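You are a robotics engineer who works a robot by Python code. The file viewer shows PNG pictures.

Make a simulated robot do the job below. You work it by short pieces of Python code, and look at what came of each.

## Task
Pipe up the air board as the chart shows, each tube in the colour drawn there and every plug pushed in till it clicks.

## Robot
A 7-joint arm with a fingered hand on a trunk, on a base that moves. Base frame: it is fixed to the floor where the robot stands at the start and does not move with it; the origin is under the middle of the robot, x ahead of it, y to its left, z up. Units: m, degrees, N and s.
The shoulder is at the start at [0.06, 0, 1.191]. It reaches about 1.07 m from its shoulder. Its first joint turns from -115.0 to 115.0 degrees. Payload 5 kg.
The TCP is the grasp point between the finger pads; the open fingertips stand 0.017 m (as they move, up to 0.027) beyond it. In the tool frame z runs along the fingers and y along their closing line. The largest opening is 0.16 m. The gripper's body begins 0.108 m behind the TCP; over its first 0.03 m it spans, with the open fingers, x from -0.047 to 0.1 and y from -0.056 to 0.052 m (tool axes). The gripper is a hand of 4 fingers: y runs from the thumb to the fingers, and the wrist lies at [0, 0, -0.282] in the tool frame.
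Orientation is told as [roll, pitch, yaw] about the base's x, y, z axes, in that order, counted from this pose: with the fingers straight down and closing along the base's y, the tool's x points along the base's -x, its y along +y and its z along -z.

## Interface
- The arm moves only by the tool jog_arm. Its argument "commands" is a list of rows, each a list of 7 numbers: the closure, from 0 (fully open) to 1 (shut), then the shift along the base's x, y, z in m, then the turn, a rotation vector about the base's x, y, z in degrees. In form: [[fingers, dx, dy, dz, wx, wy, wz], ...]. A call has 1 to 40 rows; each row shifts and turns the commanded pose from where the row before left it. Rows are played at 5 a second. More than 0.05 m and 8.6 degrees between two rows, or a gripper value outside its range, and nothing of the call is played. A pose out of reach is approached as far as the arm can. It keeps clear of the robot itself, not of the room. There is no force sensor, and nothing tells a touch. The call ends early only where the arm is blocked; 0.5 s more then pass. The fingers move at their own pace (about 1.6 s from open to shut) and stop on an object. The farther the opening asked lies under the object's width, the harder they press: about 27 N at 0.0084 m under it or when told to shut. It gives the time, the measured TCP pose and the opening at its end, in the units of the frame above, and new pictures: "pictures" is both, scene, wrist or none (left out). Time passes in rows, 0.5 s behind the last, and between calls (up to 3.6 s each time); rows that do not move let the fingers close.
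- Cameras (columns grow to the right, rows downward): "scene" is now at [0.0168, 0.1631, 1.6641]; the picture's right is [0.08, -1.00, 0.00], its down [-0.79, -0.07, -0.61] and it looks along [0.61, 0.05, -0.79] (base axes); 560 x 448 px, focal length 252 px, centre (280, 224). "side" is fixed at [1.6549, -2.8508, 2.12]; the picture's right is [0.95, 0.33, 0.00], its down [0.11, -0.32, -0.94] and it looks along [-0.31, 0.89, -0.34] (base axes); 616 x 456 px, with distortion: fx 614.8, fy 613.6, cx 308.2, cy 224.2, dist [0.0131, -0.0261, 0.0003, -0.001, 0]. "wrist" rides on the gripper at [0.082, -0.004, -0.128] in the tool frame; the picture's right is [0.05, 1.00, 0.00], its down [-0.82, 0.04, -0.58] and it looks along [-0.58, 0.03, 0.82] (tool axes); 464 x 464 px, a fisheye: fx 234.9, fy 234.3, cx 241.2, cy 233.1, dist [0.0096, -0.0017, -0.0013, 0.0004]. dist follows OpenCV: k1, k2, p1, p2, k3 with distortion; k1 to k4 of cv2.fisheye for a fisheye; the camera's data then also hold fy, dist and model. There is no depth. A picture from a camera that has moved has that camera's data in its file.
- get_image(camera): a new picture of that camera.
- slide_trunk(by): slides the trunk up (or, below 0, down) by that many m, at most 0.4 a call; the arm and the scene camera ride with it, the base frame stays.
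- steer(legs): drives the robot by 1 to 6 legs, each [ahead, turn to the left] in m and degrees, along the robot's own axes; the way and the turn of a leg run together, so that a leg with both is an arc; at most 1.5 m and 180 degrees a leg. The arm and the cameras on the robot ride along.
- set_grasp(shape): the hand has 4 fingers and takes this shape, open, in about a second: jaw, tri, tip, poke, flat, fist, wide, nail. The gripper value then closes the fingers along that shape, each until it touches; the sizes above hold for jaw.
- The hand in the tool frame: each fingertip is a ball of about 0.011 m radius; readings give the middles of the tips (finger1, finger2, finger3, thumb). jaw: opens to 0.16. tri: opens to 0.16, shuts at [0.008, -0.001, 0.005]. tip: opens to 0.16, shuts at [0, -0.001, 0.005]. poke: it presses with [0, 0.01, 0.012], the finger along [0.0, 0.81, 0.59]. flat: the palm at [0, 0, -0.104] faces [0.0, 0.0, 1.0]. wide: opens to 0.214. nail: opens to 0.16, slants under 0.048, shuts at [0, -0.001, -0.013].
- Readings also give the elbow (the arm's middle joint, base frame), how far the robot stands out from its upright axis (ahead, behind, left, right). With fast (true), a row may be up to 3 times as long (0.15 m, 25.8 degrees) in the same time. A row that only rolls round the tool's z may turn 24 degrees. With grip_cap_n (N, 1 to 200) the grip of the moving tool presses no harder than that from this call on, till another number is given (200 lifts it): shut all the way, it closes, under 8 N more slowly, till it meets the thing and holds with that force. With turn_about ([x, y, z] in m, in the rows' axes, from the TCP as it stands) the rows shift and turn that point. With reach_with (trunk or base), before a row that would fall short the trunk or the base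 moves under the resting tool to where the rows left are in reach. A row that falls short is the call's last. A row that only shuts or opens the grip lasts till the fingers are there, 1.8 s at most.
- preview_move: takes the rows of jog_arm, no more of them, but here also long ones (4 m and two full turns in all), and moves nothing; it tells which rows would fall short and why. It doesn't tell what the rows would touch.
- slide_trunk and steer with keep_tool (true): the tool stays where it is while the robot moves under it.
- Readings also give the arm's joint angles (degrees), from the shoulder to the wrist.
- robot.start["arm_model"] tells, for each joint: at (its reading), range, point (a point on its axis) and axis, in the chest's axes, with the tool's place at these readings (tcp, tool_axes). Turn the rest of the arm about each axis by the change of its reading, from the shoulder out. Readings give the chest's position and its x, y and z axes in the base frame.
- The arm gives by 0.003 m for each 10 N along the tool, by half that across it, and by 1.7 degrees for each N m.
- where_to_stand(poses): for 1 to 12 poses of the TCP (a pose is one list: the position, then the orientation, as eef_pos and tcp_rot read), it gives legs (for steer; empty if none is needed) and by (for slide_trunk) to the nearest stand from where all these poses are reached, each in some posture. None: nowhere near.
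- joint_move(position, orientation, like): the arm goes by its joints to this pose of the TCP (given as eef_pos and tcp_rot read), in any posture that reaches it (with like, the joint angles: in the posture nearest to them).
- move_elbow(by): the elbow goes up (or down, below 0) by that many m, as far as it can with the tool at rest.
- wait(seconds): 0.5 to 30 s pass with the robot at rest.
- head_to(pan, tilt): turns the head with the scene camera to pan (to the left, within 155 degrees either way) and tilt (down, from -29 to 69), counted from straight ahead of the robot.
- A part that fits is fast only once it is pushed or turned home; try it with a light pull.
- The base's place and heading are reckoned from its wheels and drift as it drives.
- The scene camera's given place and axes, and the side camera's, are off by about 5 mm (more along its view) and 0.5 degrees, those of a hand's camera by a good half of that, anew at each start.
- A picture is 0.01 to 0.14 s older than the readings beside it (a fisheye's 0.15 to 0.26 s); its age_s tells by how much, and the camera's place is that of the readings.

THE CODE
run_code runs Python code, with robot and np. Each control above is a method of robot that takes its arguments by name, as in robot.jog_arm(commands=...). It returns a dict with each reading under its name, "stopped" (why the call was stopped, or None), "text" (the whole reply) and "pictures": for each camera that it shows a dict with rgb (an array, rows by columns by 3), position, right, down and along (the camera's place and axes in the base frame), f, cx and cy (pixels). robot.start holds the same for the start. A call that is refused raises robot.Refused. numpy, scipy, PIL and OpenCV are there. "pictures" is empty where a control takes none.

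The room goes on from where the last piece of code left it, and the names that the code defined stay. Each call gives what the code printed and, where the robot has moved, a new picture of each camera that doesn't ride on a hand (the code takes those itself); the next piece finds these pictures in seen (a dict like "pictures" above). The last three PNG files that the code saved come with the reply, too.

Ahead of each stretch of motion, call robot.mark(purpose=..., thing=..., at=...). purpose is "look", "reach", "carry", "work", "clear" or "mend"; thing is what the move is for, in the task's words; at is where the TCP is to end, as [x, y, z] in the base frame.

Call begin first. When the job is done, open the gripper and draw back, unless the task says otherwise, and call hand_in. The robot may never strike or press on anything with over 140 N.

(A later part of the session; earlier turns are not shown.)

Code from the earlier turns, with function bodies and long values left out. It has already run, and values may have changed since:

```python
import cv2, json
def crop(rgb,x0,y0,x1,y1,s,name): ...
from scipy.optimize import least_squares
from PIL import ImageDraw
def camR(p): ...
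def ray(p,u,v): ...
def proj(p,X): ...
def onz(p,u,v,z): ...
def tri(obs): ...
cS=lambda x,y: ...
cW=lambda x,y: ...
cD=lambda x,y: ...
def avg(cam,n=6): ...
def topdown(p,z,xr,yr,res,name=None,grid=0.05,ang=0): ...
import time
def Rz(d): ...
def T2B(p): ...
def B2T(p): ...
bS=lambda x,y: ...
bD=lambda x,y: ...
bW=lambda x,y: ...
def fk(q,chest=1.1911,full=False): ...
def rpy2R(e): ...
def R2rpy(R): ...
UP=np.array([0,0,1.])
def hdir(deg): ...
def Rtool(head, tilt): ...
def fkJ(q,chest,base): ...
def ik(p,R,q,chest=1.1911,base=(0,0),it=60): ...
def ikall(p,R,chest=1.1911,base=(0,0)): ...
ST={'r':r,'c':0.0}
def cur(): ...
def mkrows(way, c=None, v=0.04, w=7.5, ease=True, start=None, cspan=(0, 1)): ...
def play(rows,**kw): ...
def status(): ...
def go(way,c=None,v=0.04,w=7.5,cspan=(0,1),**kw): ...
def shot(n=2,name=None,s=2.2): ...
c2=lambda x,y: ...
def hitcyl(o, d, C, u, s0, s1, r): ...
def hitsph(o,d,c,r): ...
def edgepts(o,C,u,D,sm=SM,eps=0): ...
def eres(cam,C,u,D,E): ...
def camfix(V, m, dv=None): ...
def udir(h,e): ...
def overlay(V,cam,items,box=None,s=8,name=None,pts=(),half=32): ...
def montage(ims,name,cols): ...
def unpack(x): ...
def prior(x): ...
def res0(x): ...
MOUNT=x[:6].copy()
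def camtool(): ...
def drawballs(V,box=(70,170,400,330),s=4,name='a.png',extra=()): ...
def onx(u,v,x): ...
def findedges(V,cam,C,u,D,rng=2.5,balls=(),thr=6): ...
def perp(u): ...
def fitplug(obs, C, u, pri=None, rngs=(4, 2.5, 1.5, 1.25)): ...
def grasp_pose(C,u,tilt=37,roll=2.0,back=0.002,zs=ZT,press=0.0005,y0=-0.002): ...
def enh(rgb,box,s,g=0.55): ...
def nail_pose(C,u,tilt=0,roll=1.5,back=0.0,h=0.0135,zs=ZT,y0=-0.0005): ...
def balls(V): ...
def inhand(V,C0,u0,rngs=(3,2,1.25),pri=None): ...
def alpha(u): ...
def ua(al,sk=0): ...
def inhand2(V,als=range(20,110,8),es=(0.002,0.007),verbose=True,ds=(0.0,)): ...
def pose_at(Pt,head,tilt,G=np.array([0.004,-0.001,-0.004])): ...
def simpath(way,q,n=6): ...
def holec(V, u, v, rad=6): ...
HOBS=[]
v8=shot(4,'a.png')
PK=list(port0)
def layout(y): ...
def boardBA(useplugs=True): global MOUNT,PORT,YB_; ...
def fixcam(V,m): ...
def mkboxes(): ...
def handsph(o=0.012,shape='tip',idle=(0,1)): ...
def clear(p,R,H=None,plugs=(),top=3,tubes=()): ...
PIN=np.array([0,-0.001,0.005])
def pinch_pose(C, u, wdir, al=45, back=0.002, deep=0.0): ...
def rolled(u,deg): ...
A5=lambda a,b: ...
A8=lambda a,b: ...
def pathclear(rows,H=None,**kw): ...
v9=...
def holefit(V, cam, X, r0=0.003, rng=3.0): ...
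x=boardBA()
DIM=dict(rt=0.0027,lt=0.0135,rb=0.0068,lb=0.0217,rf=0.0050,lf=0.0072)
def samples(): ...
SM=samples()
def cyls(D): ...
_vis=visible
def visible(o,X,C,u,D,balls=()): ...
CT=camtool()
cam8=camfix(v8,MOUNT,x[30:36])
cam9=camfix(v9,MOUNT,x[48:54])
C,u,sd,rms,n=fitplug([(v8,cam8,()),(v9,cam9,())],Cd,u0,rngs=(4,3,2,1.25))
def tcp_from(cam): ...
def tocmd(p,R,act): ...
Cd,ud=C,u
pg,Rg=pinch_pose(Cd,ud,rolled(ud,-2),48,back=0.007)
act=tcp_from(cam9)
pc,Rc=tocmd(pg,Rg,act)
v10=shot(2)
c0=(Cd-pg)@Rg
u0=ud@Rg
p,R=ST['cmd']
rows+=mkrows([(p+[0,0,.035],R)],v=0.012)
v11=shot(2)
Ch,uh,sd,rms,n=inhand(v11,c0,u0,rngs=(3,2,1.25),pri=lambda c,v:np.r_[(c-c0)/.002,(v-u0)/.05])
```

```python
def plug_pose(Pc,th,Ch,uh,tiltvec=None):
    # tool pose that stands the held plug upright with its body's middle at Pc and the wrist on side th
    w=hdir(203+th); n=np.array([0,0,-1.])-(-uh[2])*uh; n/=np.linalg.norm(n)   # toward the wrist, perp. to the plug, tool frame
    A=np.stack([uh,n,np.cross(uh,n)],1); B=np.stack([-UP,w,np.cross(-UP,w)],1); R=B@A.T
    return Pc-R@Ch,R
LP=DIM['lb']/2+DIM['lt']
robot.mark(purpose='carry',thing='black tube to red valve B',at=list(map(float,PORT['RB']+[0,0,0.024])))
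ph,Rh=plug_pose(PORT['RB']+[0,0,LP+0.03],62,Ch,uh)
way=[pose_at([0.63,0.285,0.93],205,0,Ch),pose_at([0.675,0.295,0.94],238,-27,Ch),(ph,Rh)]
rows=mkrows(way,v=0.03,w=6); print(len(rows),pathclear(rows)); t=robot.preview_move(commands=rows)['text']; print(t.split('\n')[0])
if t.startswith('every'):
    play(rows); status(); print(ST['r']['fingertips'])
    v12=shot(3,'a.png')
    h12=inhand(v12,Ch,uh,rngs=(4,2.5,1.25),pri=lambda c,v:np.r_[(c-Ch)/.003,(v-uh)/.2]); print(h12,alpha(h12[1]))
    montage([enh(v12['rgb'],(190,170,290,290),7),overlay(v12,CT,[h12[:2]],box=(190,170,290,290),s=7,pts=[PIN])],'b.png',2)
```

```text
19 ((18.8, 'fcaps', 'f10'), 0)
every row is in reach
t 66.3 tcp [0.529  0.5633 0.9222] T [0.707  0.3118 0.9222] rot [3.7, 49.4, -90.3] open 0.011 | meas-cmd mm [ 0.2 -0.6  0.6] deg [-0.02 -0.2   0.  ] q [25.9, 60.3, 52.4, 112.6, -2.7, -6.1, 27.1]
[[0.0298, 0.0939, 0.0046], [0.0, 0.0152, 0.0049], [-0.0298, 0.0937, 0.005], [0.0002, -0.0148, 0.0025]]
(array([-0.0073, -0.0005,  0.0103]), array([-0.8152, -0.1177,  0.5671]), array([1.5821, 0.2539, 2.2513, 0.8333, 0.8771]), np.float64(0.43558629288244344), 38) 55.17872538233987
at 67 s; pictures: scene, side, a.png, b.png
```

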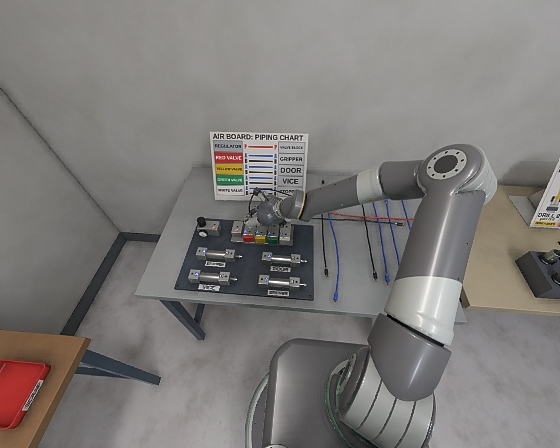

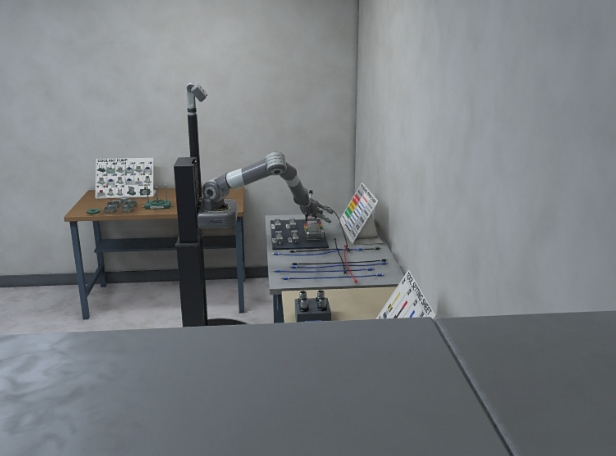

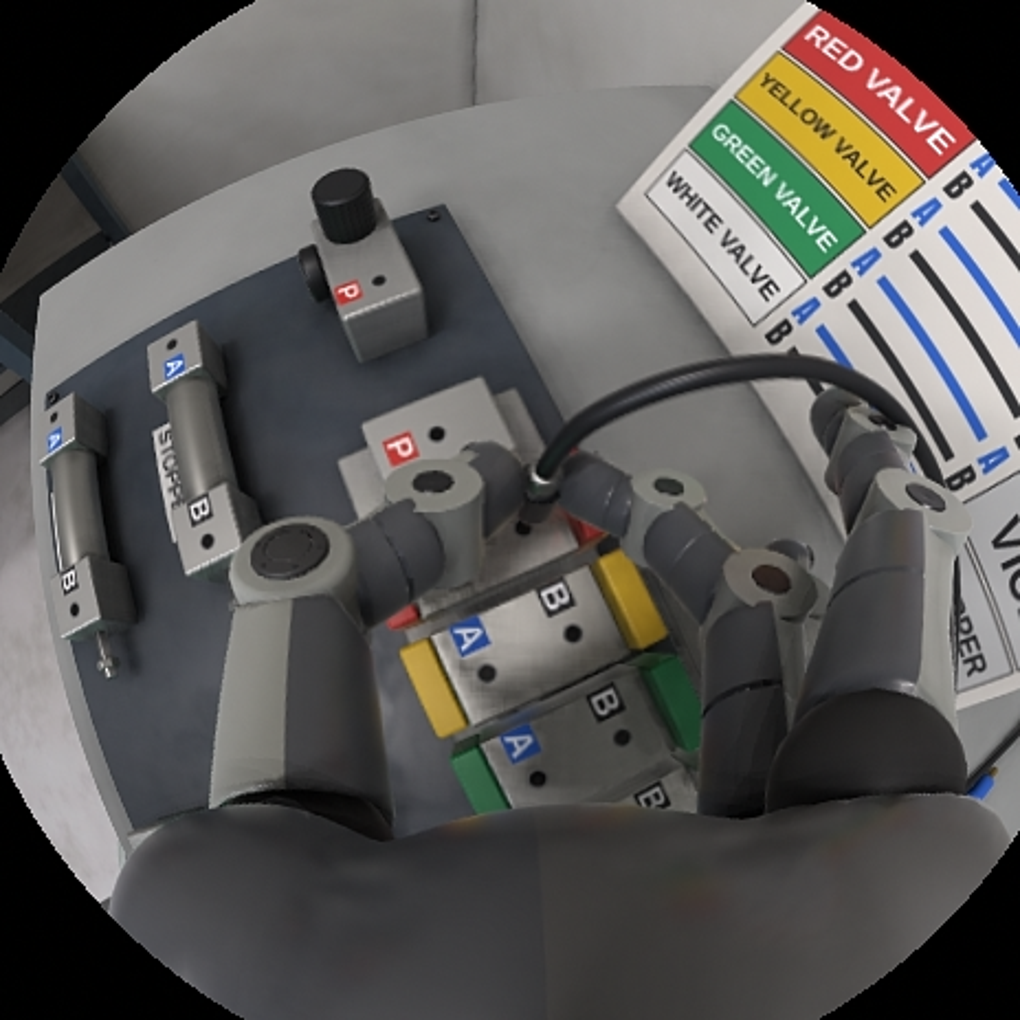

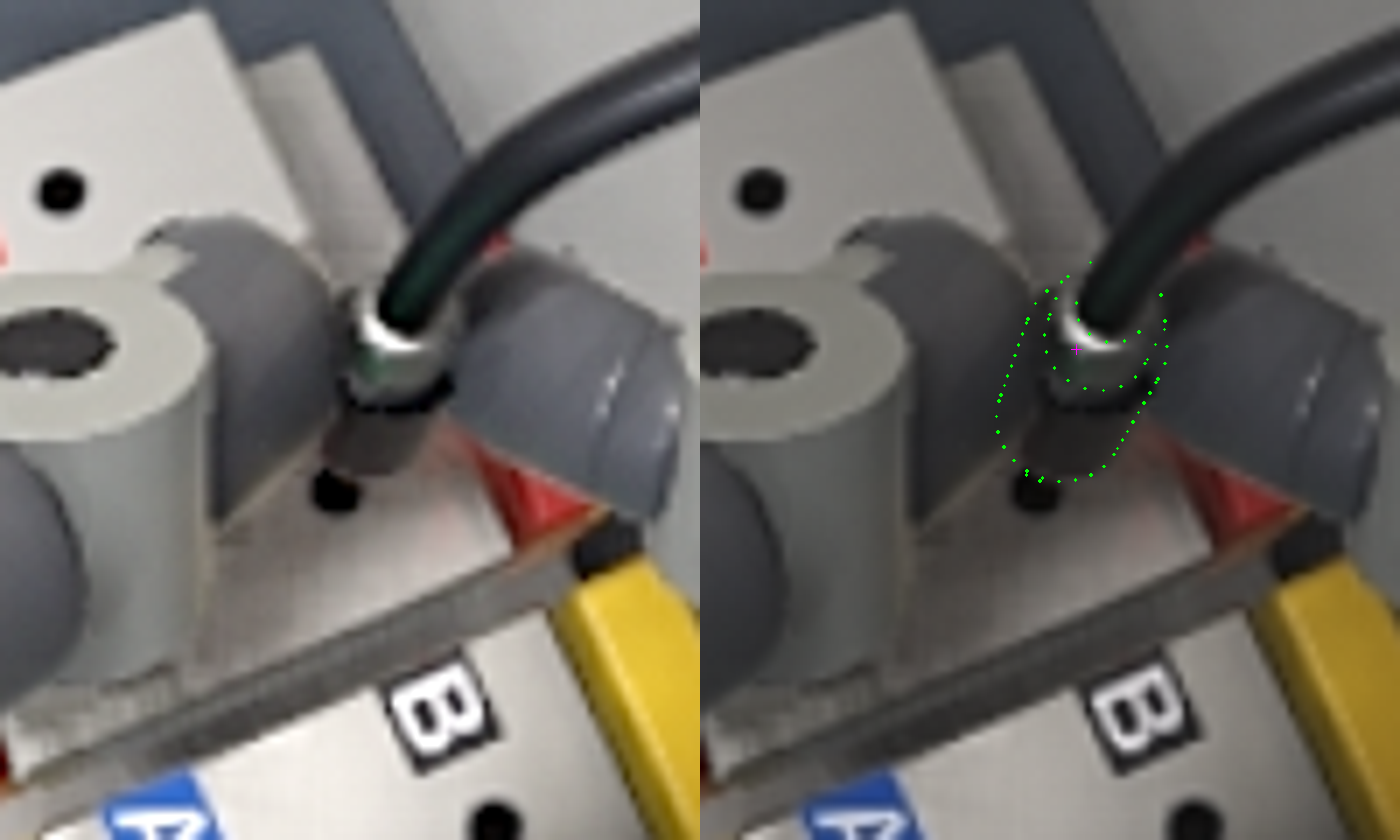

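```python
def handmask_free(V,cam,X):
    # is the point seen past the hand? (rough, from the sphere model)
    p,R=tcp_from(cam); nm,S_,r_=handsph(max(V['open'],0.008),idle=(1,) if V['tips'][0][1]<0.11 else (0,)); o=CT['position']; Xt=(X-p)@R; d=Xt-o; L=np.linalg.norm(d); d/=L
    m=np.array([n!='cam' for n in nm]); oc=S_[m]-o; t=oc@d; dist=np.linalg.norm(oc-t[:,None]*d,axis=1)
    return not np.any((t>0)&(t<L)&(dist<r_[m]+0.002))
USED=set()
def localize(V,skip=(),verbose=True,add=False):
    dv=np.zeros(6)
    for it in range(2):
        cam=camfix(V,MOUNT,dv); d={}; w=[]
        for k in PK:
            if k in USED or k in skip: continue
            uv=proj(cam,PORT[k]); v=PORT[k]-cam['position']; dist=np.linalg.norm(v)
            if np.hypot(uv[0]-241,uv[1]-233)>250 or uv.min()<8 or uv.max()>455 or uv[1]>362 or -v[2]/dist<0.35 or dist>0.42 or not handmask_free(V,cam,PORT[k]): continue
            h=holefit(V,cam,PORT[k],0.0034,rng=4.0 if it==0 else 2.0)
            if h and h[2]<0.3 and h[3]>=26 and 0.0030<h[1]<0.0042: d[k]=h[0]
        if not d: break
        X=np.array([PORT[k] for k in d]); UV=np.array(list(d.values()))
        def res(y):
            e=((proj(camfix(V,MOUNT,y),X)-UV)/.2).ravel(); return np.r_[e/(1+(e/2)**2)**.25,y/[1,1,1,.15,.15,.15]]
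        s=least_squares(res,dv); dv=s.x
    cam=camfix(V,MOUNT,dv); V['cam']=cam
    if verbose: print('loc',{k:np.round(proj(cam,PORT[k])-d[k],1).tolist() for k in d},'dv',np.round(dv,2))
    if add and len(d)>=3: HOBS.append((V,d))
    return cam
v13=shot(4); cam=localize(v13,skip=('RB',),add=True); x=boardBA(); cam=localize(v13,skip=('RB',))
h13=inhand(v13,Ch,uh,rngs=(3,2,1.25),pri=lambda c,v:np.r_[(c-Ch)/.002,(v-uh)/.2]); print(h13,alpha(h13[1]))
box=(220,200,270,250)
montage([enh(v13['rgb'],box,15,g=.5),overlay(dict(rgb=np.array(enh(v13['rgb'],(0,0,464,464),1,g=.5))),CT,[h13[:2]],box=box,s=15,pts=[PIN])],'b.png',2)
```

```text
loc {'regP': [0.1, 0.2], 'P': [-0.0, 0.3], 'YB': [0.1, -0.1], 'YA': [-0.0, -0.0], 'GB': [0.0, -0.2], 'stA': [-0.2, -0.5], 'stB': [-0.1, 0.3], 'viA': [0.0, -0.6], 'viB': [0.0, 0.2]} dv [ 0.58 -0.92 -0.55  0.03  0.27  0.07]
mount [-2.26 -0.62  0.17 -0.2   0.02 -0.06] rms 0.9734162499701167
[ 529.1  567.7   23.5  857.3  857.1  857.3  847.4   38.1   48.2  -17.1   53.4  -14.2  147.5 -137.6   95.4  -73.   251.1  123.1]
[0.5 0.8 0.1 0.9 0.9 1.  0.9 0.1 0.1 0.1 0.3 0.1 0.6 0.4 0.3 0.3 0.6 0.3]
loc {'regP': [-0.0, 0.1], 'P': [-0.1, 0.2], 'YB': [0.0, -0.0], 'YA': [-0.0, -0.0], 'GB': [0.1, -0.1], 'stA': [-0.1, -0.2], 'stB': [-0.0, 0.2], 'viA': [0.0, -0.3], 'viB': [0.0, 0.1]} dv [ 0.33 -0.48 -0.23  0.01  0.15  0.02]
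(array([-0.0068, -0.001 ,  0.0087]), array([-0.8191, -0.0854,  0.5672]), array([1.069 , 0.2133, 1.5214, 0.7275, 0.7825]), np.float64(0.4613974934996119), 41) 55.29671081505172
at 72 s; pictures: b.png
```

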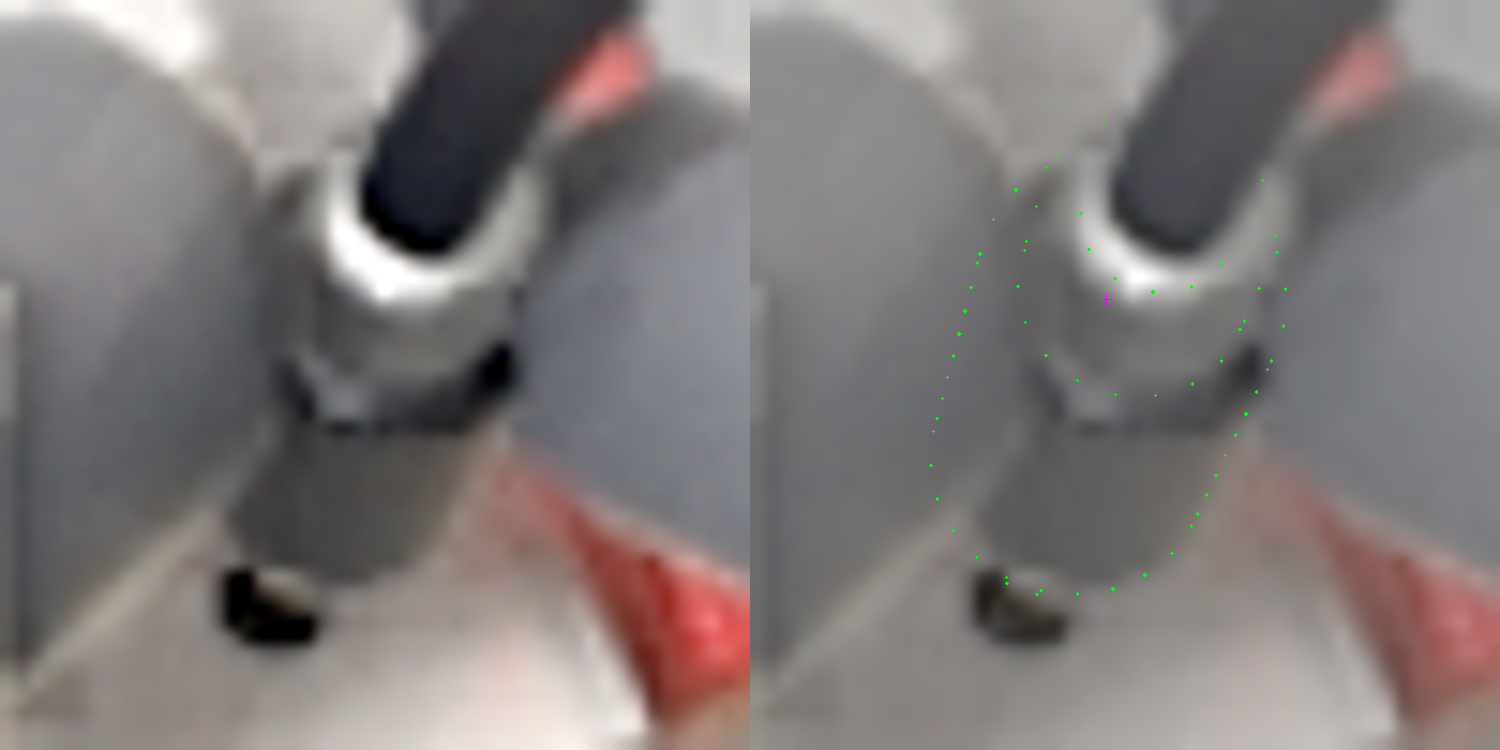

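```python
def feats(V,col):
    if V.get('fcol')!=col:
        f=V['rgb'].astype(np.float32); s=f.sum(2)+25; L=np.log(f.mean(2)+12)
        F={'k':-L*60,'b':np.clip((f[...,2]-f[...,0])/s,0,.4)*260,'r':np.clip((f[...,0]-f[...,1])/s,0,.5)*220}[col]
        Bp=np.clip(np.minimum(f[...,0]-f[...,2],2*(f[...,1]-f[...,2]))/s,0,.16)*350
        if col=='r': Bp=np.clip((f[...,1]-f[...,2])/s,0,.12)*450
        V['F']=[F.astype(np.float32),Bp.astype(np.float32)]; V['fcol']=col
        V['G']=[(cv2.Sobel(a,-1,1,0,ksize=3)/8,cv2.Sobel(a,-1,0,1,ksize=3)/8) for a in V['F']]
    return V['F'],V['G']
def smp2():
    L=[]; h=DIM['lb']/2
    for sg in (-1,1):
        for s in np.linspace(h+.001,h+DIM['lt']-.002,5): L.append((0,sg,0,s,DIM['rt'],-1,1))
        for s in np.linspace(-h+.0015,h-.0015,8): L.append((0,sg,0,s,DIM['rb']-.0001,-1,0))
    for a in (np.arange(12)+.5)/12*2*np.pi: L.append((1,1,a,h+DIM['lt']-.0008,DIM['rt']-.0004,-1,1))
    for a in (np.arange(28)+.5)/28*2*np.pi: L.append((1,1,a,h-.0003,DIM['rb']-.0004,-1,0))
    for a in (np.arange(20)+.5)/20*2*np.pi: L.append((1,-1,a,-h+.0003,DIM['rb']-.0004,-1,0))
    for a in (np.arange(22)+.5)/22*2*np.pi: L.append((1,2,a,-h,DIM['rf'],1,0))
    for a in (np.arange(20)+.5)/20*2*np.pi: L.append((1,3,a,-h-DIM['lf'],.0031,-1,0))
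    return np.array(L)   # kind, tag, angle, s, r, polarity (outward change of feature), channel
S2_=smp2()
def pts2(o,C,u,sm):
    w=o-C; w=w-(w@u)*u; dist=np.linalg.norm(w); e1=w/dist; e2=np.array([u[1]*e1[2]-u[2]*e1[1],u[2]*e1[0]-u[0]*e1[2],u[0]*e1[1]-u[1]*e1[0]])
    ang=np.where(sm[:,0]==0,sm[:,1]*np.arccos(np.minimum(sm[:,4]/dist,1)),sm[:,2]); rad=np.cos(ang)[:,None]*e1+np.sin(ang)[:,None]*e2
    return C+sm[:,3:4]*u+sm[:,4:5]*rad,rad,np.cos(ang)
def templ(cam,C,u,bl=()):
    sm=S2_; o=cam['position']; X,rad,cs=pts2(o,C,u,sm); d=X-o; t=np.linalg.norm(d,axis=1); d/=t[:,None]; vis=np.ones(len(X),bool); h=DIM['lb']/2
    for s0,s1,r in ((h,h+DIM['lt']-.0015,DIM['rt']-.0005),(-h+.0004,h-.0004,DIM['rb']-.0005),(-h-DIM['lf']+.0001,-h-.0001,DIM['rf']-.0001),(-h-DIM['lf']-.03,-h-DIM['lf']-.0001,.003)): vis&=hitcyl(o,d,C,u,s0,s1,r)>t-2e-4
    for c,r in bl: vis&=hitsph(o,d,c,r)>t+.002
    back=(o-C)@u<0; ring=sm[:,0]==1
    vis&=~(ring&(sm[:,1]==(-1 if back else 1))&(cs>(-.05)))       # near rim of the face that is seen: no outline
    if back: vis&=~(ring&(sm[:,1]==3)&(cs<-.2))
    else: vis&=~(ring&(sm[:,1]>=2)&(cs<.2))
    uv=proj(cam,X); tg3=np.where(ring[:,None],np.cross(u,rad),u); tg=proj(cam,X+1e-4*tg3)-uv; tg/=np.linalg.norm(tg,axis=1)[:,None]+1e-12; n=np.c_[-tg[:,1],tg[:,0]]
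    ax=np.where(~ring,0,np.where(sm[:,1]==1,1,np.where(sm[:,1]==-1,-1,1)))
    out=proj(cam,X+1e-4*(rad*(1 if back else 0.05*ring[:,None]+~ring[:,None])+ax[:,None]*u))-uv; n*=np.where((out*n).sum(1)<0,-1,1)[:,None]
    return sm[vis],uv[vis],n[vis]
def gscore(V,col,T,shifts):
    F,G=feats(V,col); sm,uv,n=T; P=(uv[None]+shifts[:,None]).astype(np.float32); sc=np.zeros(P.shape[:2],np.float32)
    for ch in (0,1):
        m=sm[:,6]==ch
        if m.any():
            px,py=np.ascontiguousarray(P[:,m,0]),np.ascontiguousarray(P[:,m,1])
            g=(cv2.remap(G[ch][0],px,py,1)*n[m,0]+cv2.remap(G[ch][1],px,py,1)*n[m,1])*sm[m,5]; sc[:,m]=np.tanh(g/9)-.12
    return sc.sum(1)
def edges2(V,col,T,rng):
    F,G=feats(V,col); sm,uv,n=T; ts=np.arange(-rng-.5,rng+.51,.25); P=(uv[:,None]+ts[None,:,None]*n[:,None]).astype(np.float32)
    pr=np.where((sm[:,6]==0)[:,None],cv2.remap(F[0],P[...,0],P[...,1],cv2.INTER_CUBIC),cv2.remap(F[1],P[...,0],P[...,1],cv2.INTER_CUBIC))
    g=(pr[:,4:]-pr[:,:-4])*sm[:,5:6]; tc=ts[2:-2]; j=(g*np.exp(-.5*(tc/rng)**2)).argmax(1); ok=(j>0)&(j<len(tc)-1); j=np.clip(j,1,len(tc)-2); I=np.arange(len(j))
    a,b,c=g[I,j-1],g[I,j],g[I,j+1]; off=tc[j]+.25*np.clip(.5*(a-c)/np.minimum(a-2*b+c,-1e-6),-1,1); ok&=b>2.5
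    return sm[ok],(uv+off[:,None]*n)[ok],n[ok],np.minimum(b[ok]/10,1)
def refine2(obs,col,C,u,pri=None,rngs=(1.5,1.0)):
    for rng in rngs:
        EE=[(cam,edges2(V,col,templ(cam,C,u,bl),rng)) for V,cam,bl in obs]; e1,e2=perp(u)
        def up(x):
            v=u+np.radians(x[3])*e1+np.radians(x[4])*e2; return C+x[:3]*1e-3,v/np.linalg.norm(v)
        def res(x):
            c,v=up(x); e=np.concatenate([((proj(cam,pts2(cam['position'],c,v,E[0])[0])-E[1])*E[2]).sum(1)*E[3] for cam,E in EE])/.6
            return np.r_[e/(1+e*e)**.25,x*.02,pri(c,v) if pri else []]
        s=least_squares(res,np.zeros(5),method='lm',max_nfev=40); C,u=up(s.x)
    return C,u,np.sqrt(np.diag(np.linalg.inv(s.jac.T@s.jac))),float(np.std(s.fun)),len(s.fun)
SH=np.array([(i,j) for i in np.arange(-4,4.1,1) for j in np.arange(-6,6.1,1)])
def uas(al,sk): return np.array([-np.sin(np.radians(al))*np.cos(np.radians(sk)),np.sin(np.radians(sk)),np.cos(np.radians(al))*np.cos(np.radians(sk))])
def held(V,col,back=0.007,als=np.arange(38,75,2.5),sks=np.arange(-12,12.1,2),sb=0.0015,verbose=True):
    G0=np.array([0,-0.0005,0.004]); bl=[(V['tips'][1],.0108),(V['tips'][3],.0125)]; best=(-1e9,)
    for al in als:
        for sk in sks:
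            u=uas(al,sk); sc=gscore(V,col,templ(CT,G0+u*back,u,bl),SH); i=sc.argmax()
            if sc[i]>best[0]: best=(sc[i],u,SH[i])
    sc,u,sh=best; C=G0+u*back; dist=np.linalg.norm(C-CT['position']); C=CT['position']+dist*ray(CT,*(proj(CT,C)+sh))
    C,u,sd,rms,n=refine2([(V,CT,bl)],col,C,u,pri=lambda c,v:[((c-G0)@v-back)/sb*3])
    nn=np.array([u[2],0,-u[0]])
    if verbose: print('held: alpha %.1f skew %.1f e %.1f back %.1f'%(alpha(u),np.degrees(np.arcsin(u[1])),(C-G0)@nn*1e3,(C-G0)@u*1e3),'tip',np.round((C+u*LP)*1e3,1),'score %.0f rms %.2f n %d'%(sc,rms,n),np.round(sd,1))
    return C,u
def show(V,cam,items,box,s,pts=(),g=.6,bl=()):
    I=enh(V['rgb'],box,s,g=g); d=ImageDraw.Draw(I)
    for C,u in items:
        for q in (templ(cam,C,u,bl)[1]-box[:2]+.5)*s: d.ellipse([q[0]-1.3,q[1]-1.3,q[0]+1.3,q[1]+1.3],fill=(0,255,0))
    for X in pts:
        q=(proj(cam,X)-box[:2]+.5)*s; d.line([q[0]-5,q[1],q[0]+5,q[1]],fill=(255,0,255)); d.line([q[0],q[1]-5,q[0],q[1]+5],fill=(255,0,255))
    return I
ims=[]
for v in (v10,v11,v12,v13):
    t=time.time(); h=held(v,'k'); print(time.time()-t); ims.append(show(v,CT,[h],box,12,pts=[h[0]+h[1]*LP],bl=balls(v)))
montage(ims,'a.png',2)
```

```text
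held: alpha 37.3 skew -0.4 e 4.4 back 6.9 tip [-15.4  -0.6  31.6] score 40 rms 0.67 n 56 [0.3 0.1 0.4 0.5 0.6]
0.6224370002746582
held: alpha 36.4 skew 1.6 e 2.3 back 7.0 tip [-16.7   2.1  30.5] score 23 rms 0.44 n 25 [0.3 0.3 0.4 0.9 0.6]
0.5445656776428223
held: alpha 45.0 skew 0.7 e 3.9 back 7.1 tip [-19.4   2.4  29. ] score 22 rms 0.62 n 31 [0.3 0.3 0.4 1.4 0.8]
0.5507371425628662
held: alpha 66.2 skew -8.5 e 2.7 back 7.1 tip [-27.6  -3.5  19.2] score 23 rms 0.56 n 45 [0.3 0.1 0.5 0.4 0.7]
0.5647337436676025
at 72 s; pictures: a.png
```

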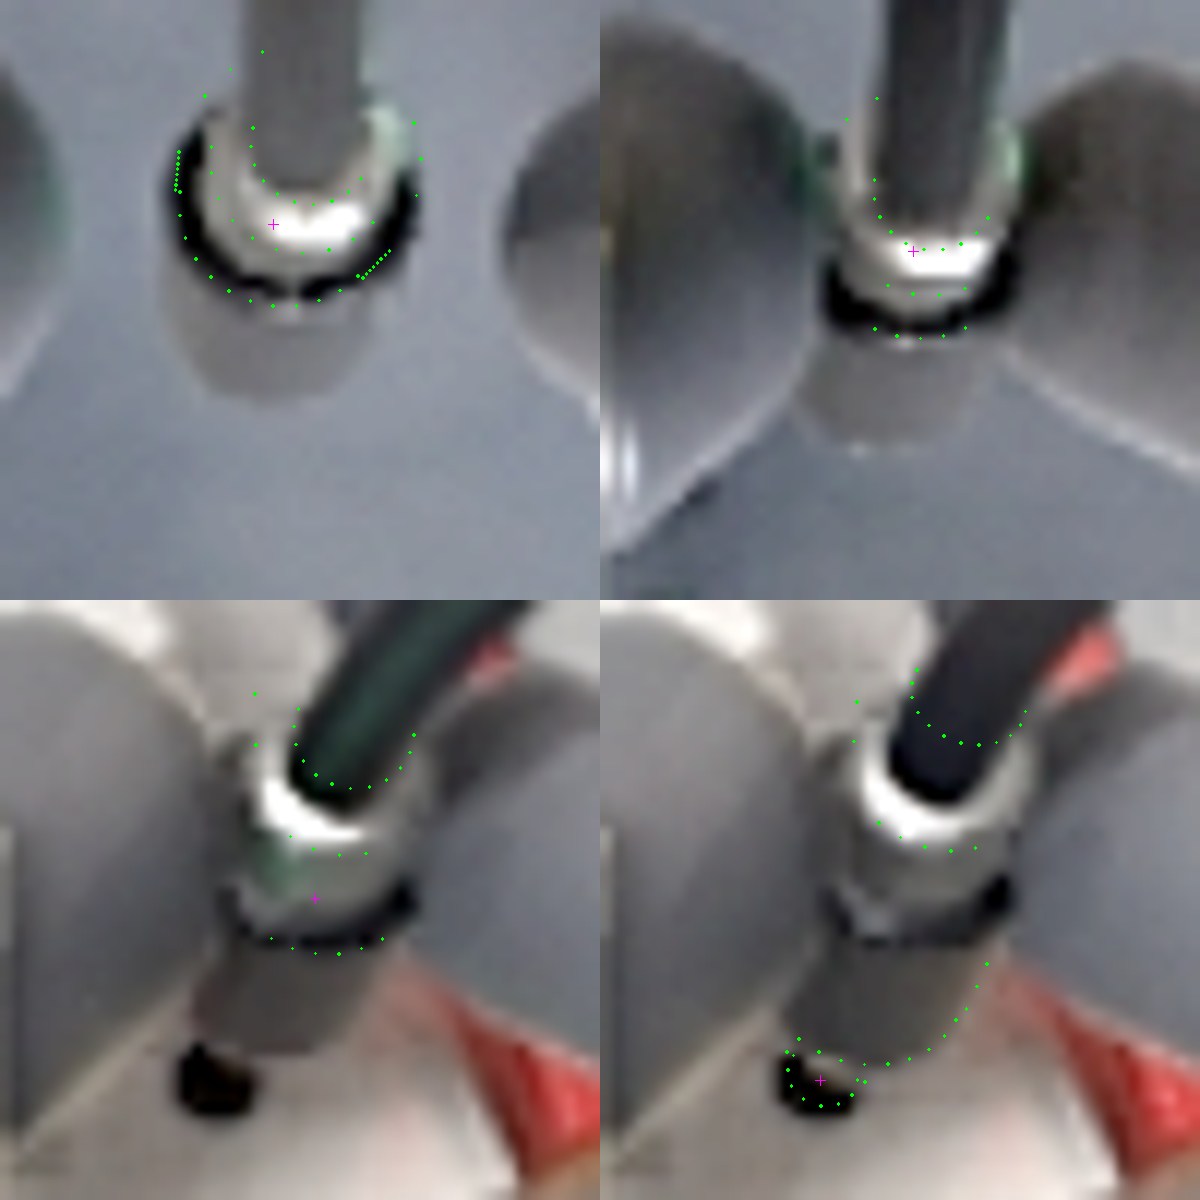

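```python
def smp2(col):
    L=[]; h=DIM['lb']/2; po=0 if col=='k' else -1
    for sg in (-1,1):
        for s in np.linspace(h+.001,h+DIM['lt']-.002,5): L.append((0,sg,0,s,DIM['rt'],-1,1))
        for s in np.linspace(-h+.0015,h-.0015,8): L.append((0,sg,0,s,DIM['rb']-.0001,po,0))
    for a in (np.arange(12)+.5)/12*2*np.pi: L.append((1,1,a,h+DIM['lt']-.0008,DIM['rt']-.0004,-1,1))
    for a in (np.arange(36)+.5)/36*2*np.pi: L.append((1,1,a,h-.0003,DIM['rb']-.0004,po,0))
    for a in (np.arange(28)+.5)/28*2*np.pi: L.append((1,-1,a,-h+.0005,DIM['rb']-.0002,-1,0))
    for a in (np.arange(28)+.5)/28*2*np.pi: L.append((1,2,a,-h,DIM['rf'],1,0))
    for a in (np.arange(24)+.5)/24*2*np.pi: L.append((1,3,a,-h-DIM['lf'],.0030,-1,0))
    return np.array(L)
S2C={c:smp2(c) for c in 'kbr'}; COL=['k']
def templ(cam,C,u,bl=()):
    sm=S2C[COL[0]]; o=cam['position']; X,rad,cs=pts2(o,C,u,sm); d=X-o; t=np.linalg.norm(d,axis=1); d/=t[:,None]; vis=np.ones(len(X),bool); h=DIM['lb']/2
    for s0,s1,r in ((h,h+DIM['lt']-.0015,DIM['rt']-.0005),(-h+.0006,h-.0004,DIM['rb']-.0005),(-h-DIM['lf']+.0001,-h-.0001,DIM['rf']-.0001),(-h-DIM['lf']-.03,-h-DIM['lf']-.0001,.0029)): vis&=hitcyl(o,d,C,u,s0,s1,r)>t-2e-4
    for c,r in bl: vis&=hitsph(o,d,c,r)>t
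    ca=((o-C)@u)/np.linalg.norm(o-C); back=ca<0; ring=sm[:,0]==1
    if not(COL[0]=='k' and ca<-.6): vis&=~(ring&(sm[:,1]==(-1 if back else 1))&(cs>(-.05)))
    if back: vis&=~(ring&(sm[:,1]==3)&(cs<-.1))&~(ring&(sm[:,1]==1)&(cs<-.0))
    else: vis&=~(ring&(sm[:,1]>=2)&(cs<.2))
    uv=proj(cam,X); tg3=np.where(ring[:,None],np.cross(u,rad),u); tg=proj(cam,X+1e-4*tg3)-uv; tg/=np.linalg.norm(tg,axis=1)[:,None]+1e-12; n=np.c_[-tg[:,1],tg[:,0]]
    ax=np.where(~ring,0,np.where(sm[:,1]==-1,-1,1))
    o3=np.where(ring[:,None],rad*max(-ca,0)+ax[:,None]*u*(0 if ca<-.6 else 1),rad)
    out=proj(cam,X+1e-4*o3)-uv; n*=np.where((out*n).sum(1)<0,-1,1)[:,None]
    return sm[vis],uv[vis],n[vis]
def gscore(V,col,T,shifts):
    F,G=feats(V,col); sm,uv,n=T; P=(uv[None]+shifts[:,None]).astype(np.float32); sc=np.zeros(P.shape[:2],np.float32)
    for ch in (0,1):
        m=sm[:,6]==ch
        if m.any():
            px,py=np.ascontiguousarray(P[:,m,0]),np.ascontiguousarray(P[:,m,1])
            g=(cv2.remap(G[ch][0],px,py,1)*n[m,0]+cv2.remap(G[ch][1],px,py,1)*n[m,1]); g=np.where(sm[m,5]==0,np.abs(g)*1.5,g*sm[m,5]); sc[:,m]=np.tanh(g/8)-.25
    return sc.sum(1)
def edges2(V,col,T,rng):
    F,G=feats(V,col); sm,uv,n=T; ts=np.arange(-rng-.5,rng+.51,.25); P=(uv[:,None]+ts[None,:,None]*n[:,None]).astype(np.float32)
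    pr=np.where((sm[:,6]==0)[:,None],cv2.remap(F[0],P[...,0],P[...,1],cv2.INTER_CUBIC),cv2.remap(F[1],P[...,0],P[...,1],cv2.INTER_CUBIC))
    g=(pr[:,4:]-pr[:,:-4]); g=np.where(sm[:,5:6]==0,np.abs(g)*1.5,g*sm[:,5:6]); tc=ts[2:-2]; j=(g*np.exp(-.5*(tc/rng)**2)).argmax(1); ok=(j>0)&(j<len(tc)-1); j=np.clip(j,1,len(tc)-2); I=np.arange(len(j))
    a,b,c=g[I,j-1],g[I,j],g[I,j+1]; off=tc[j]+.25*np.clip(.5*(a-c)/np.minimum(a-2*b+c,-1e-6),-1,1); ok&=b>2.5
    return sm[ok],(uv+off[:,None]*n)[ok],n[ok],np.minimum(b[ok]/10,1)
_held=held
def held(V,col,**k):
    COL[0]=col; return _held(V,col,**k)
ims=[]
for v in (v10,v11,v12,v13):
    t=time.time(); h=held(v,'k'); ims.append(show(v,CT,[h],box,12,pts=[h[0]+h[1]*LP],bl=balls(v)))
montage(ims,'a.png',2)
```

```text
held: alpha 35.4 skew -0.1 e 3.4 back 7.0 tip [-15.4  -0.7  31.6] score 50 rms 0.59 n 80 [0.3 0.1 0.4 0.4 0.4]
held: alpha 36.2 skew 0.9 e 2.1 back 6.9 tip [-16.8   1.4  30.4] score 30 rms 0.58 n 44 [0.3 0.2 0.4 0.9 0.6]
held: alpha 63.2 skew -10.6 e -1.8 back 7.0 tip [-28.3  -6.4  16.3] score 26 rms 0.57 n 51 [0.3 0.2 0.5 0.7 0.6]
held: alpha 64.7 skew -10.6 e -1.4 back 6.9 tip [-28.4  -6.5  15.8] score 23 rms 0.58 n 49 [0.3 0.2 0.5 0.7 0.6]
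at 72 s; pictures: a.png
```

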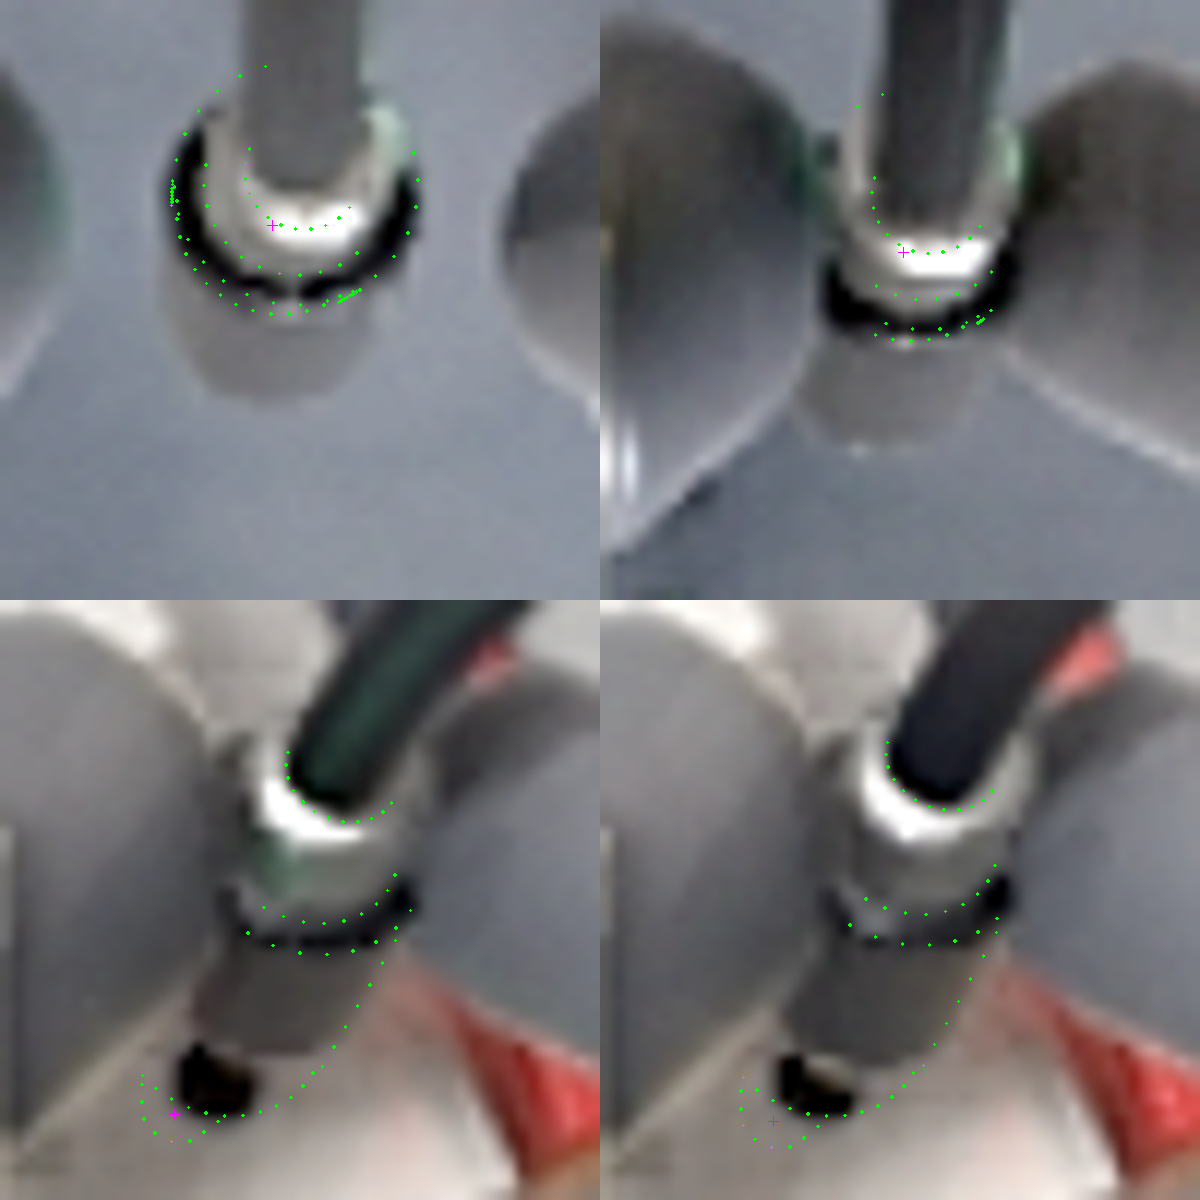

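```python
_templ=templ
def held(V,col,back=0.007,al0=52,sk0=0,dal=10,dsk=9,sb=0.0015,verbose=True,e0=-0.001,G0=np.array([0,-0.0005,0.004])):
    COL[0]=col; bl=[(V['tips'][1],.0110),(V['tips'][3],.0128)]; best=(-1e9,)
    cam=V.get('cam') or camfix(V,MOUNT); HU=np.array([proj(cam,PORT[k]) for k in PK]); HR=np.array([235*.004/np.linalg.norm(PORT[k]-cam['position'])+1 for k in PK])
    def T(cam_,C,u,bl_=bl):
        sm,uv,n=_templ(CT,C,u,bl); k=~((sm[:,0]==1)&(sm[:,1]==3))
        if col=='k':
            inh=(np.linalg.norm(uv[:,None]-HU[None],axis=2)<HR).any(1); k&=~(inh&(sm[:,5]==0))
        return sm[k],uv[k],n[k]
    SHs=np.array([(i,j) for i in np.arange(-2.5,2.6,.83) for j in np.arange(-4,4.1,.8)])
    for al in np.arange(max(al0-dal,42),al0+dal+.1,2):
        for sk in np.arange(sk0-dsk,sk0+dsk+.1,1.5):
            u=uas(al,sk); C=G0+u*back+e0*np.array([u[2],0,-u[0]]); sc=gscore(V,col,T(CT,C,u),SHs); i=sc.argmax()
            if sc[i]>best[0]: best=(sc[i],u,SHs[i],C)
    sc,u,sh,C=best; dist=np.linalg.norm(C-CT['position']); C=CT['position']+dist*ray(CT,*(proj(CT,C)+sh))
    global templ
    templ=T
    try: C,u,sd,rms,n=refine2([(V,CT,bl)],col,C,u,pri=lambda c,v:[((c-G0)@v-back)/sb*3])
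    finally: templ=_templ
    nn=np.array([u[2],0,-u[0]])
    if verbose: print('held: alpha %.1f skew %.1f e %.1f back %.1f'%(alpha(u),np.degrees(np.arcsin(u[1])),(C-G0)@nn*1e3,(C-G0)@u*1e3),'tip',np.round((C+u*LP)*1e3,1),'score %.0f rms %.2f n %d'%(sc,rms,n),np.round(sd,1))
    return C,u
ims=[]
for v in (v10,v11,v12,v13):
    t=time.time(); h=held(v,'k',sk0=-2); ims.append(show(v,CT,[h],box,12,pts=[h[0]+h[1]*LP],bl=balls(v)))
print(time.time()-t)
montage(ims,'a.png',2)
```

```text
held: alpha 49.8 skew -0.8 e 2.2 back 7.1 tip [-22.6  -1.3  25.9] score 38 rms 0.59 n 72 [0.3 0.1 0.4 0.6 0.6]
held: alpha 36.3 skew -0.1 e 1.2 back 7.0 tip [-17.6   0.4  30. ] score 20 rms 0.43 n 33 [0.4 0.2 0.4 1.1 0.7]
held: alpha 51.7 skew -3.7 e -0.9 back 7.0 tip [-25.2  -2.4  22.7] score 19 rms 0.60 n 35 [0.3 0.2 0.5 1.1 1. ]
held: alpha 56.9 skew -6.2 e -1.2 back 7.0 tip [-26.7  -4.   20. ] score 17 rms 0.58 n 37 [0.3 0.2 0.5 0.8 0.6]
0.4287595748901367
at 72 s; pictures: a.png
```

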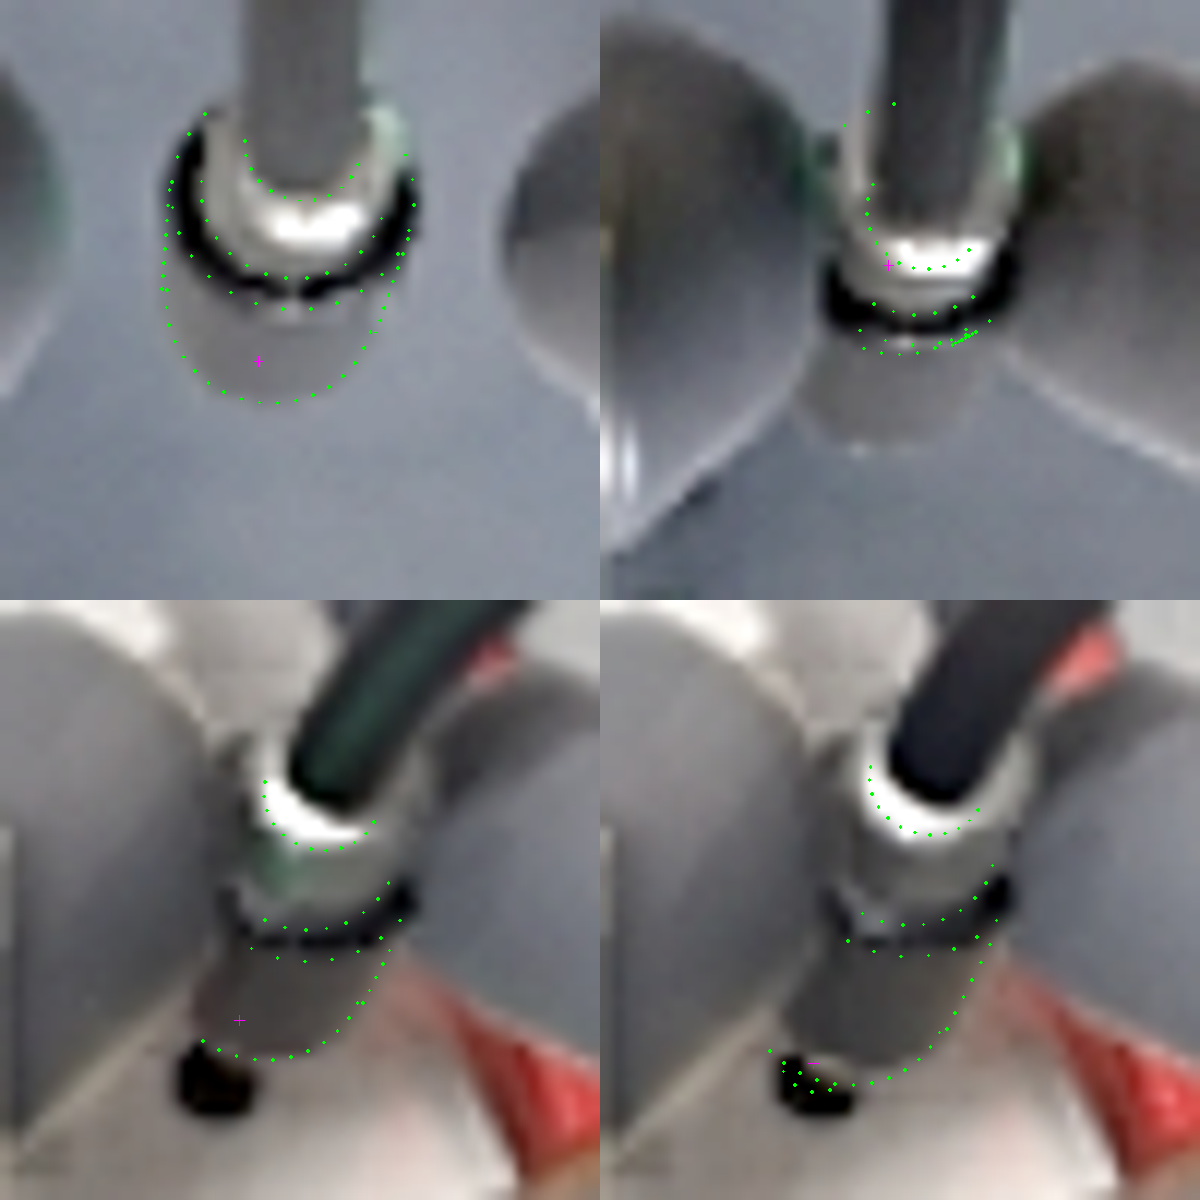

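```python
DIM['lf']=0.0076
S2C={c:smp2(c) for c in 'kbr'}
def held(V,col,back=0.007,al0=52,sk0=0,dal=10,dsk=9,sb=0.0015,verbose=True,e0=0.0,G0=np.array([0,-0.0005,0.004]),almin=43):
    COL[0]=col; bl=[(V['tips'][1],.0110),(V['tips'][3],.0128)]; best=(-1e9,)
    cam=V.get('cam') or camfix(V,MOUNT); HU=np.array([proj(cam,PORT[k]) for k in PK]); HR=np.array([235*.004/np.linalg.norm(PORT[k]-cam['position'])+1 for k in PK])
    def T(cam_,C,u,bl_=bl):
        sm,uv,n=_templ(CT,C,u,bl); k=np.ones(len(sm),bool)
        if col=='k':
            inh=(np.linalg.norm(uv[:,None]-HU[None],axis=2)<HR).any(1); k&=~(inh&(sm[:,5]==0))
            rim=uv[(sm[:,0]==1)&(sm[:,1]==-1)]
            if len(rim): k&=~((sm[:,5]==0)&(np.linalg.norm(uv[:,None]-rim[None],axis=2).min(1)<2.5))
        return sm[k],uv[k],n[k]
    SHs=np.array([(i,j) for i in np.arange(-2.5,2.6,.83) for j in np.arange(-4,4.1,.8)])
    for al in np.arange(max(al0-dal,almin),al0+dal+.1,2):
        for sk in np.arange(sk0-dsk,sk0+dsk+.1,1.5):
            u=uas(al,sk); C=G0+u*back+e0*np.array([u[2],0,-u[0]]); sc=gscore(V,col,T(CT,C,u),SHs); i=sc.argmax()
            if sc[i]>best[0]: best=(sc[i],u,SHs[i],C)
    sc,u,sh,C=best; dist=np.linalg.norm(C-CT['position']); C=CT['position']+dist*ray(CT,*(proj(CT,C)+sh))
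    global templ
    templ=T
    try: C,u,sd,rms,n=refine2([(V,CT,bl)],col,C,u,pri=lambda c,v:[((c-G0)@v-back)/sb*3])
    finally: templ=_templ
    nn=np.array([u[2],0,-u[0]])
    if verbose: print('held: alpha %.1f skew %.1f e %.1f back %.1f'%(alpha(u),np.degrees(np.arcsin(u[1])),(C-G0)@nn*1e3,(C-G0)@u*1e3),'tip',np.round((C+u*LP)*1e3,1),'score %.0f rms %.2f n %d'%(sc,rms,n),np.round(sd,1))
    return C,u
ims=[]
for v in (v10,v11,v12,v13):
    t=time.time(); h=held(v,'k',sk0=-2); ims.append(show(v,CT,[h],box,12,pts=[h[0]+h[1]*LP],bl=balls(v)))
print(time.time()-t)
montage(ims,'a.png',2)
```

```text
held: alpha 49.9 skew -0.6 e 2.2 back 7.0 tip [-22.6  -1.3  25.8] score 40 rms 0.51 n 72 [0.3 0.1 0.4 0.5 0.5]
held: alpha 51.7 skew -1.8 e 0.1 back 7.1 tip [-24.6  -1.   23.6] score 23 rms 0.51 n 45 [0.3 0.2 0.4 0.8 0.6]
held: alpha 57.8 skew -7.8 e -0.9 back 6.9 tip [-26.7  -4.5  19.8] score 22 rms 0.56 n 44 [0.3 0.1 0.5 0.5 0.6]
held: alpha 58.9 skew -7.2 e -0.3 back 7.0 tip [-26.8  -4.   19.8] score 20 rms 0.57 n 45 [0.3 0.1 0.5 0.5 0.5]
0.3465735912322998
at 72 s; pictures: a.png
```

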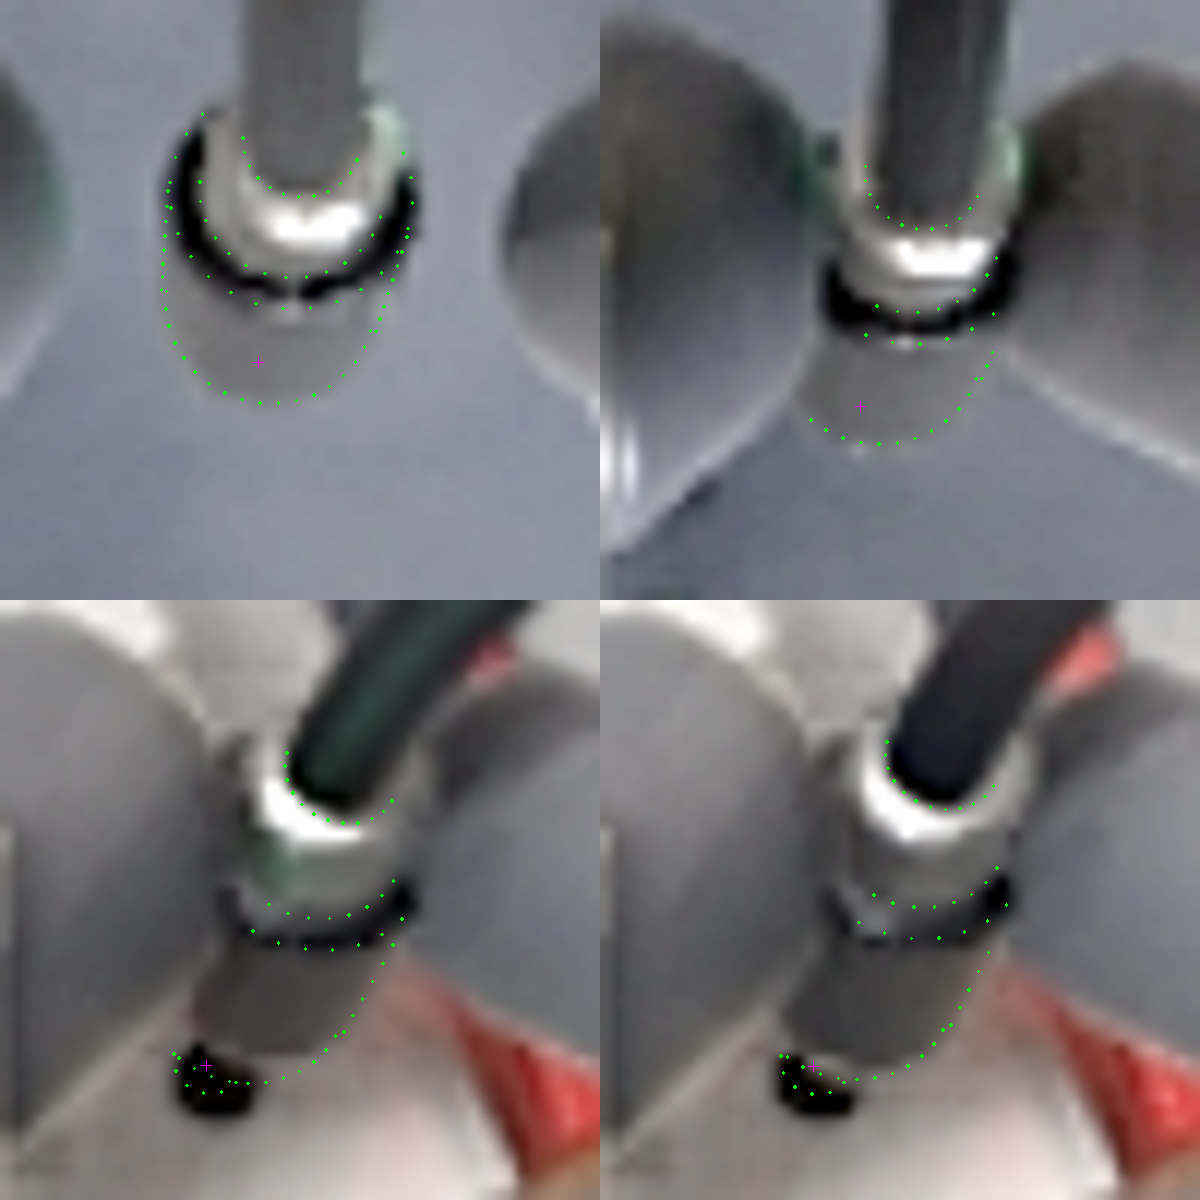

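```python
def report(V,h,k):
    p,R=tcp_from(V['cam']); tip=p+R@(h[0]+h[1]*LP); u=R@h[1]; e=B2T(tip-PORT[k])*1e3
    print('tip-hole (a,b,z) mm',np.round(e,1),'lean (a,b) deg',np.round(np.degrees(B2T(u)[:2]),1)); return tip,u
def w2t(V,X):
    p,R=tcp_from(V['cam']); return (np.asarray(X)-p)@R
h=(h[0],uas(58,-6.5)); report(v13,h,'RB')
pe,Re=plug_pose(PORT['RB']+[0,0,DIM['lb']/2],62,*h); print(clear(pe,Re,handsph(.008),top=4))
p1,R1=plug_pose(PORT['RB']+[0,0,LP+0.004],62,*h)
pc,Rc=tocmd(p1,R1,tcp_from(v13['cam']))
go([(pc+[0,0,.01],Rc),(pc,Rc)],v=0.008,w=3)
v14=shot(2); localize(v14,skip=('RB',)); h=held(v14,'k',al0=58,sk0=-6); report(v14,h,'RB')
box=(215,195,275,265)
montage([show(v14,CT,[],box,11),show(v14,CT,[h],box,11,pts=[h[0]+h[1]*LP,w2t(v14,PORT['RB'])],bl=balls(v14))],'a.png',2)
```

```text
tip-hole (a,b,z) mm [-3.9 -3.9 29.3] lean (a,b) deg [-7.7 -5.6]
[(-2.7, 'rcaps', 'f2n'), (1.1, 'valves', 'thn'), (13.9, 'fcaps', 'thk1'), (14.0, 'Pblock', 'thn')]
t 77.9 tcp [0.528  0.5636 0.8963] T [0.7062 0.3125 0.8963] rot [12.0, 57.5, -80.7] open 0.011 | meas-cmd mm [-0.1 -0.7 -0. ] deg [0.14 0.21 0.01] q [33.2, 74.6, 57.1, 112.8, -12.8, -12.2, 20.9]
loc {'regP': [-0.1, 0.1], 'P': [-0.1, 0.2], 'YB': [-0.0, 0.0], 'YA': [0.1, -0.2], 'stA': [-0.1, -0.3], 'stB': [0.0, 0.2], 'viA': [0.0, -0.2]} dv [ 1.19  0.34 -0.69 -0.06  0.16 -0.12]
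held: alpha 62.4 skew -7.2 e -0.9 back 7.0 tip [-28.   -4.2  17.6] score 23 rms 0.75 n 50 [0.3 0.1 0.5 0.5 0.6]
tip-hole (a,b,z) mm [-0.9 -1.8  4. ] lean (a,b) deg [-2.7 -3.6]
at 79 s; pictures: scene, side, a.png
```

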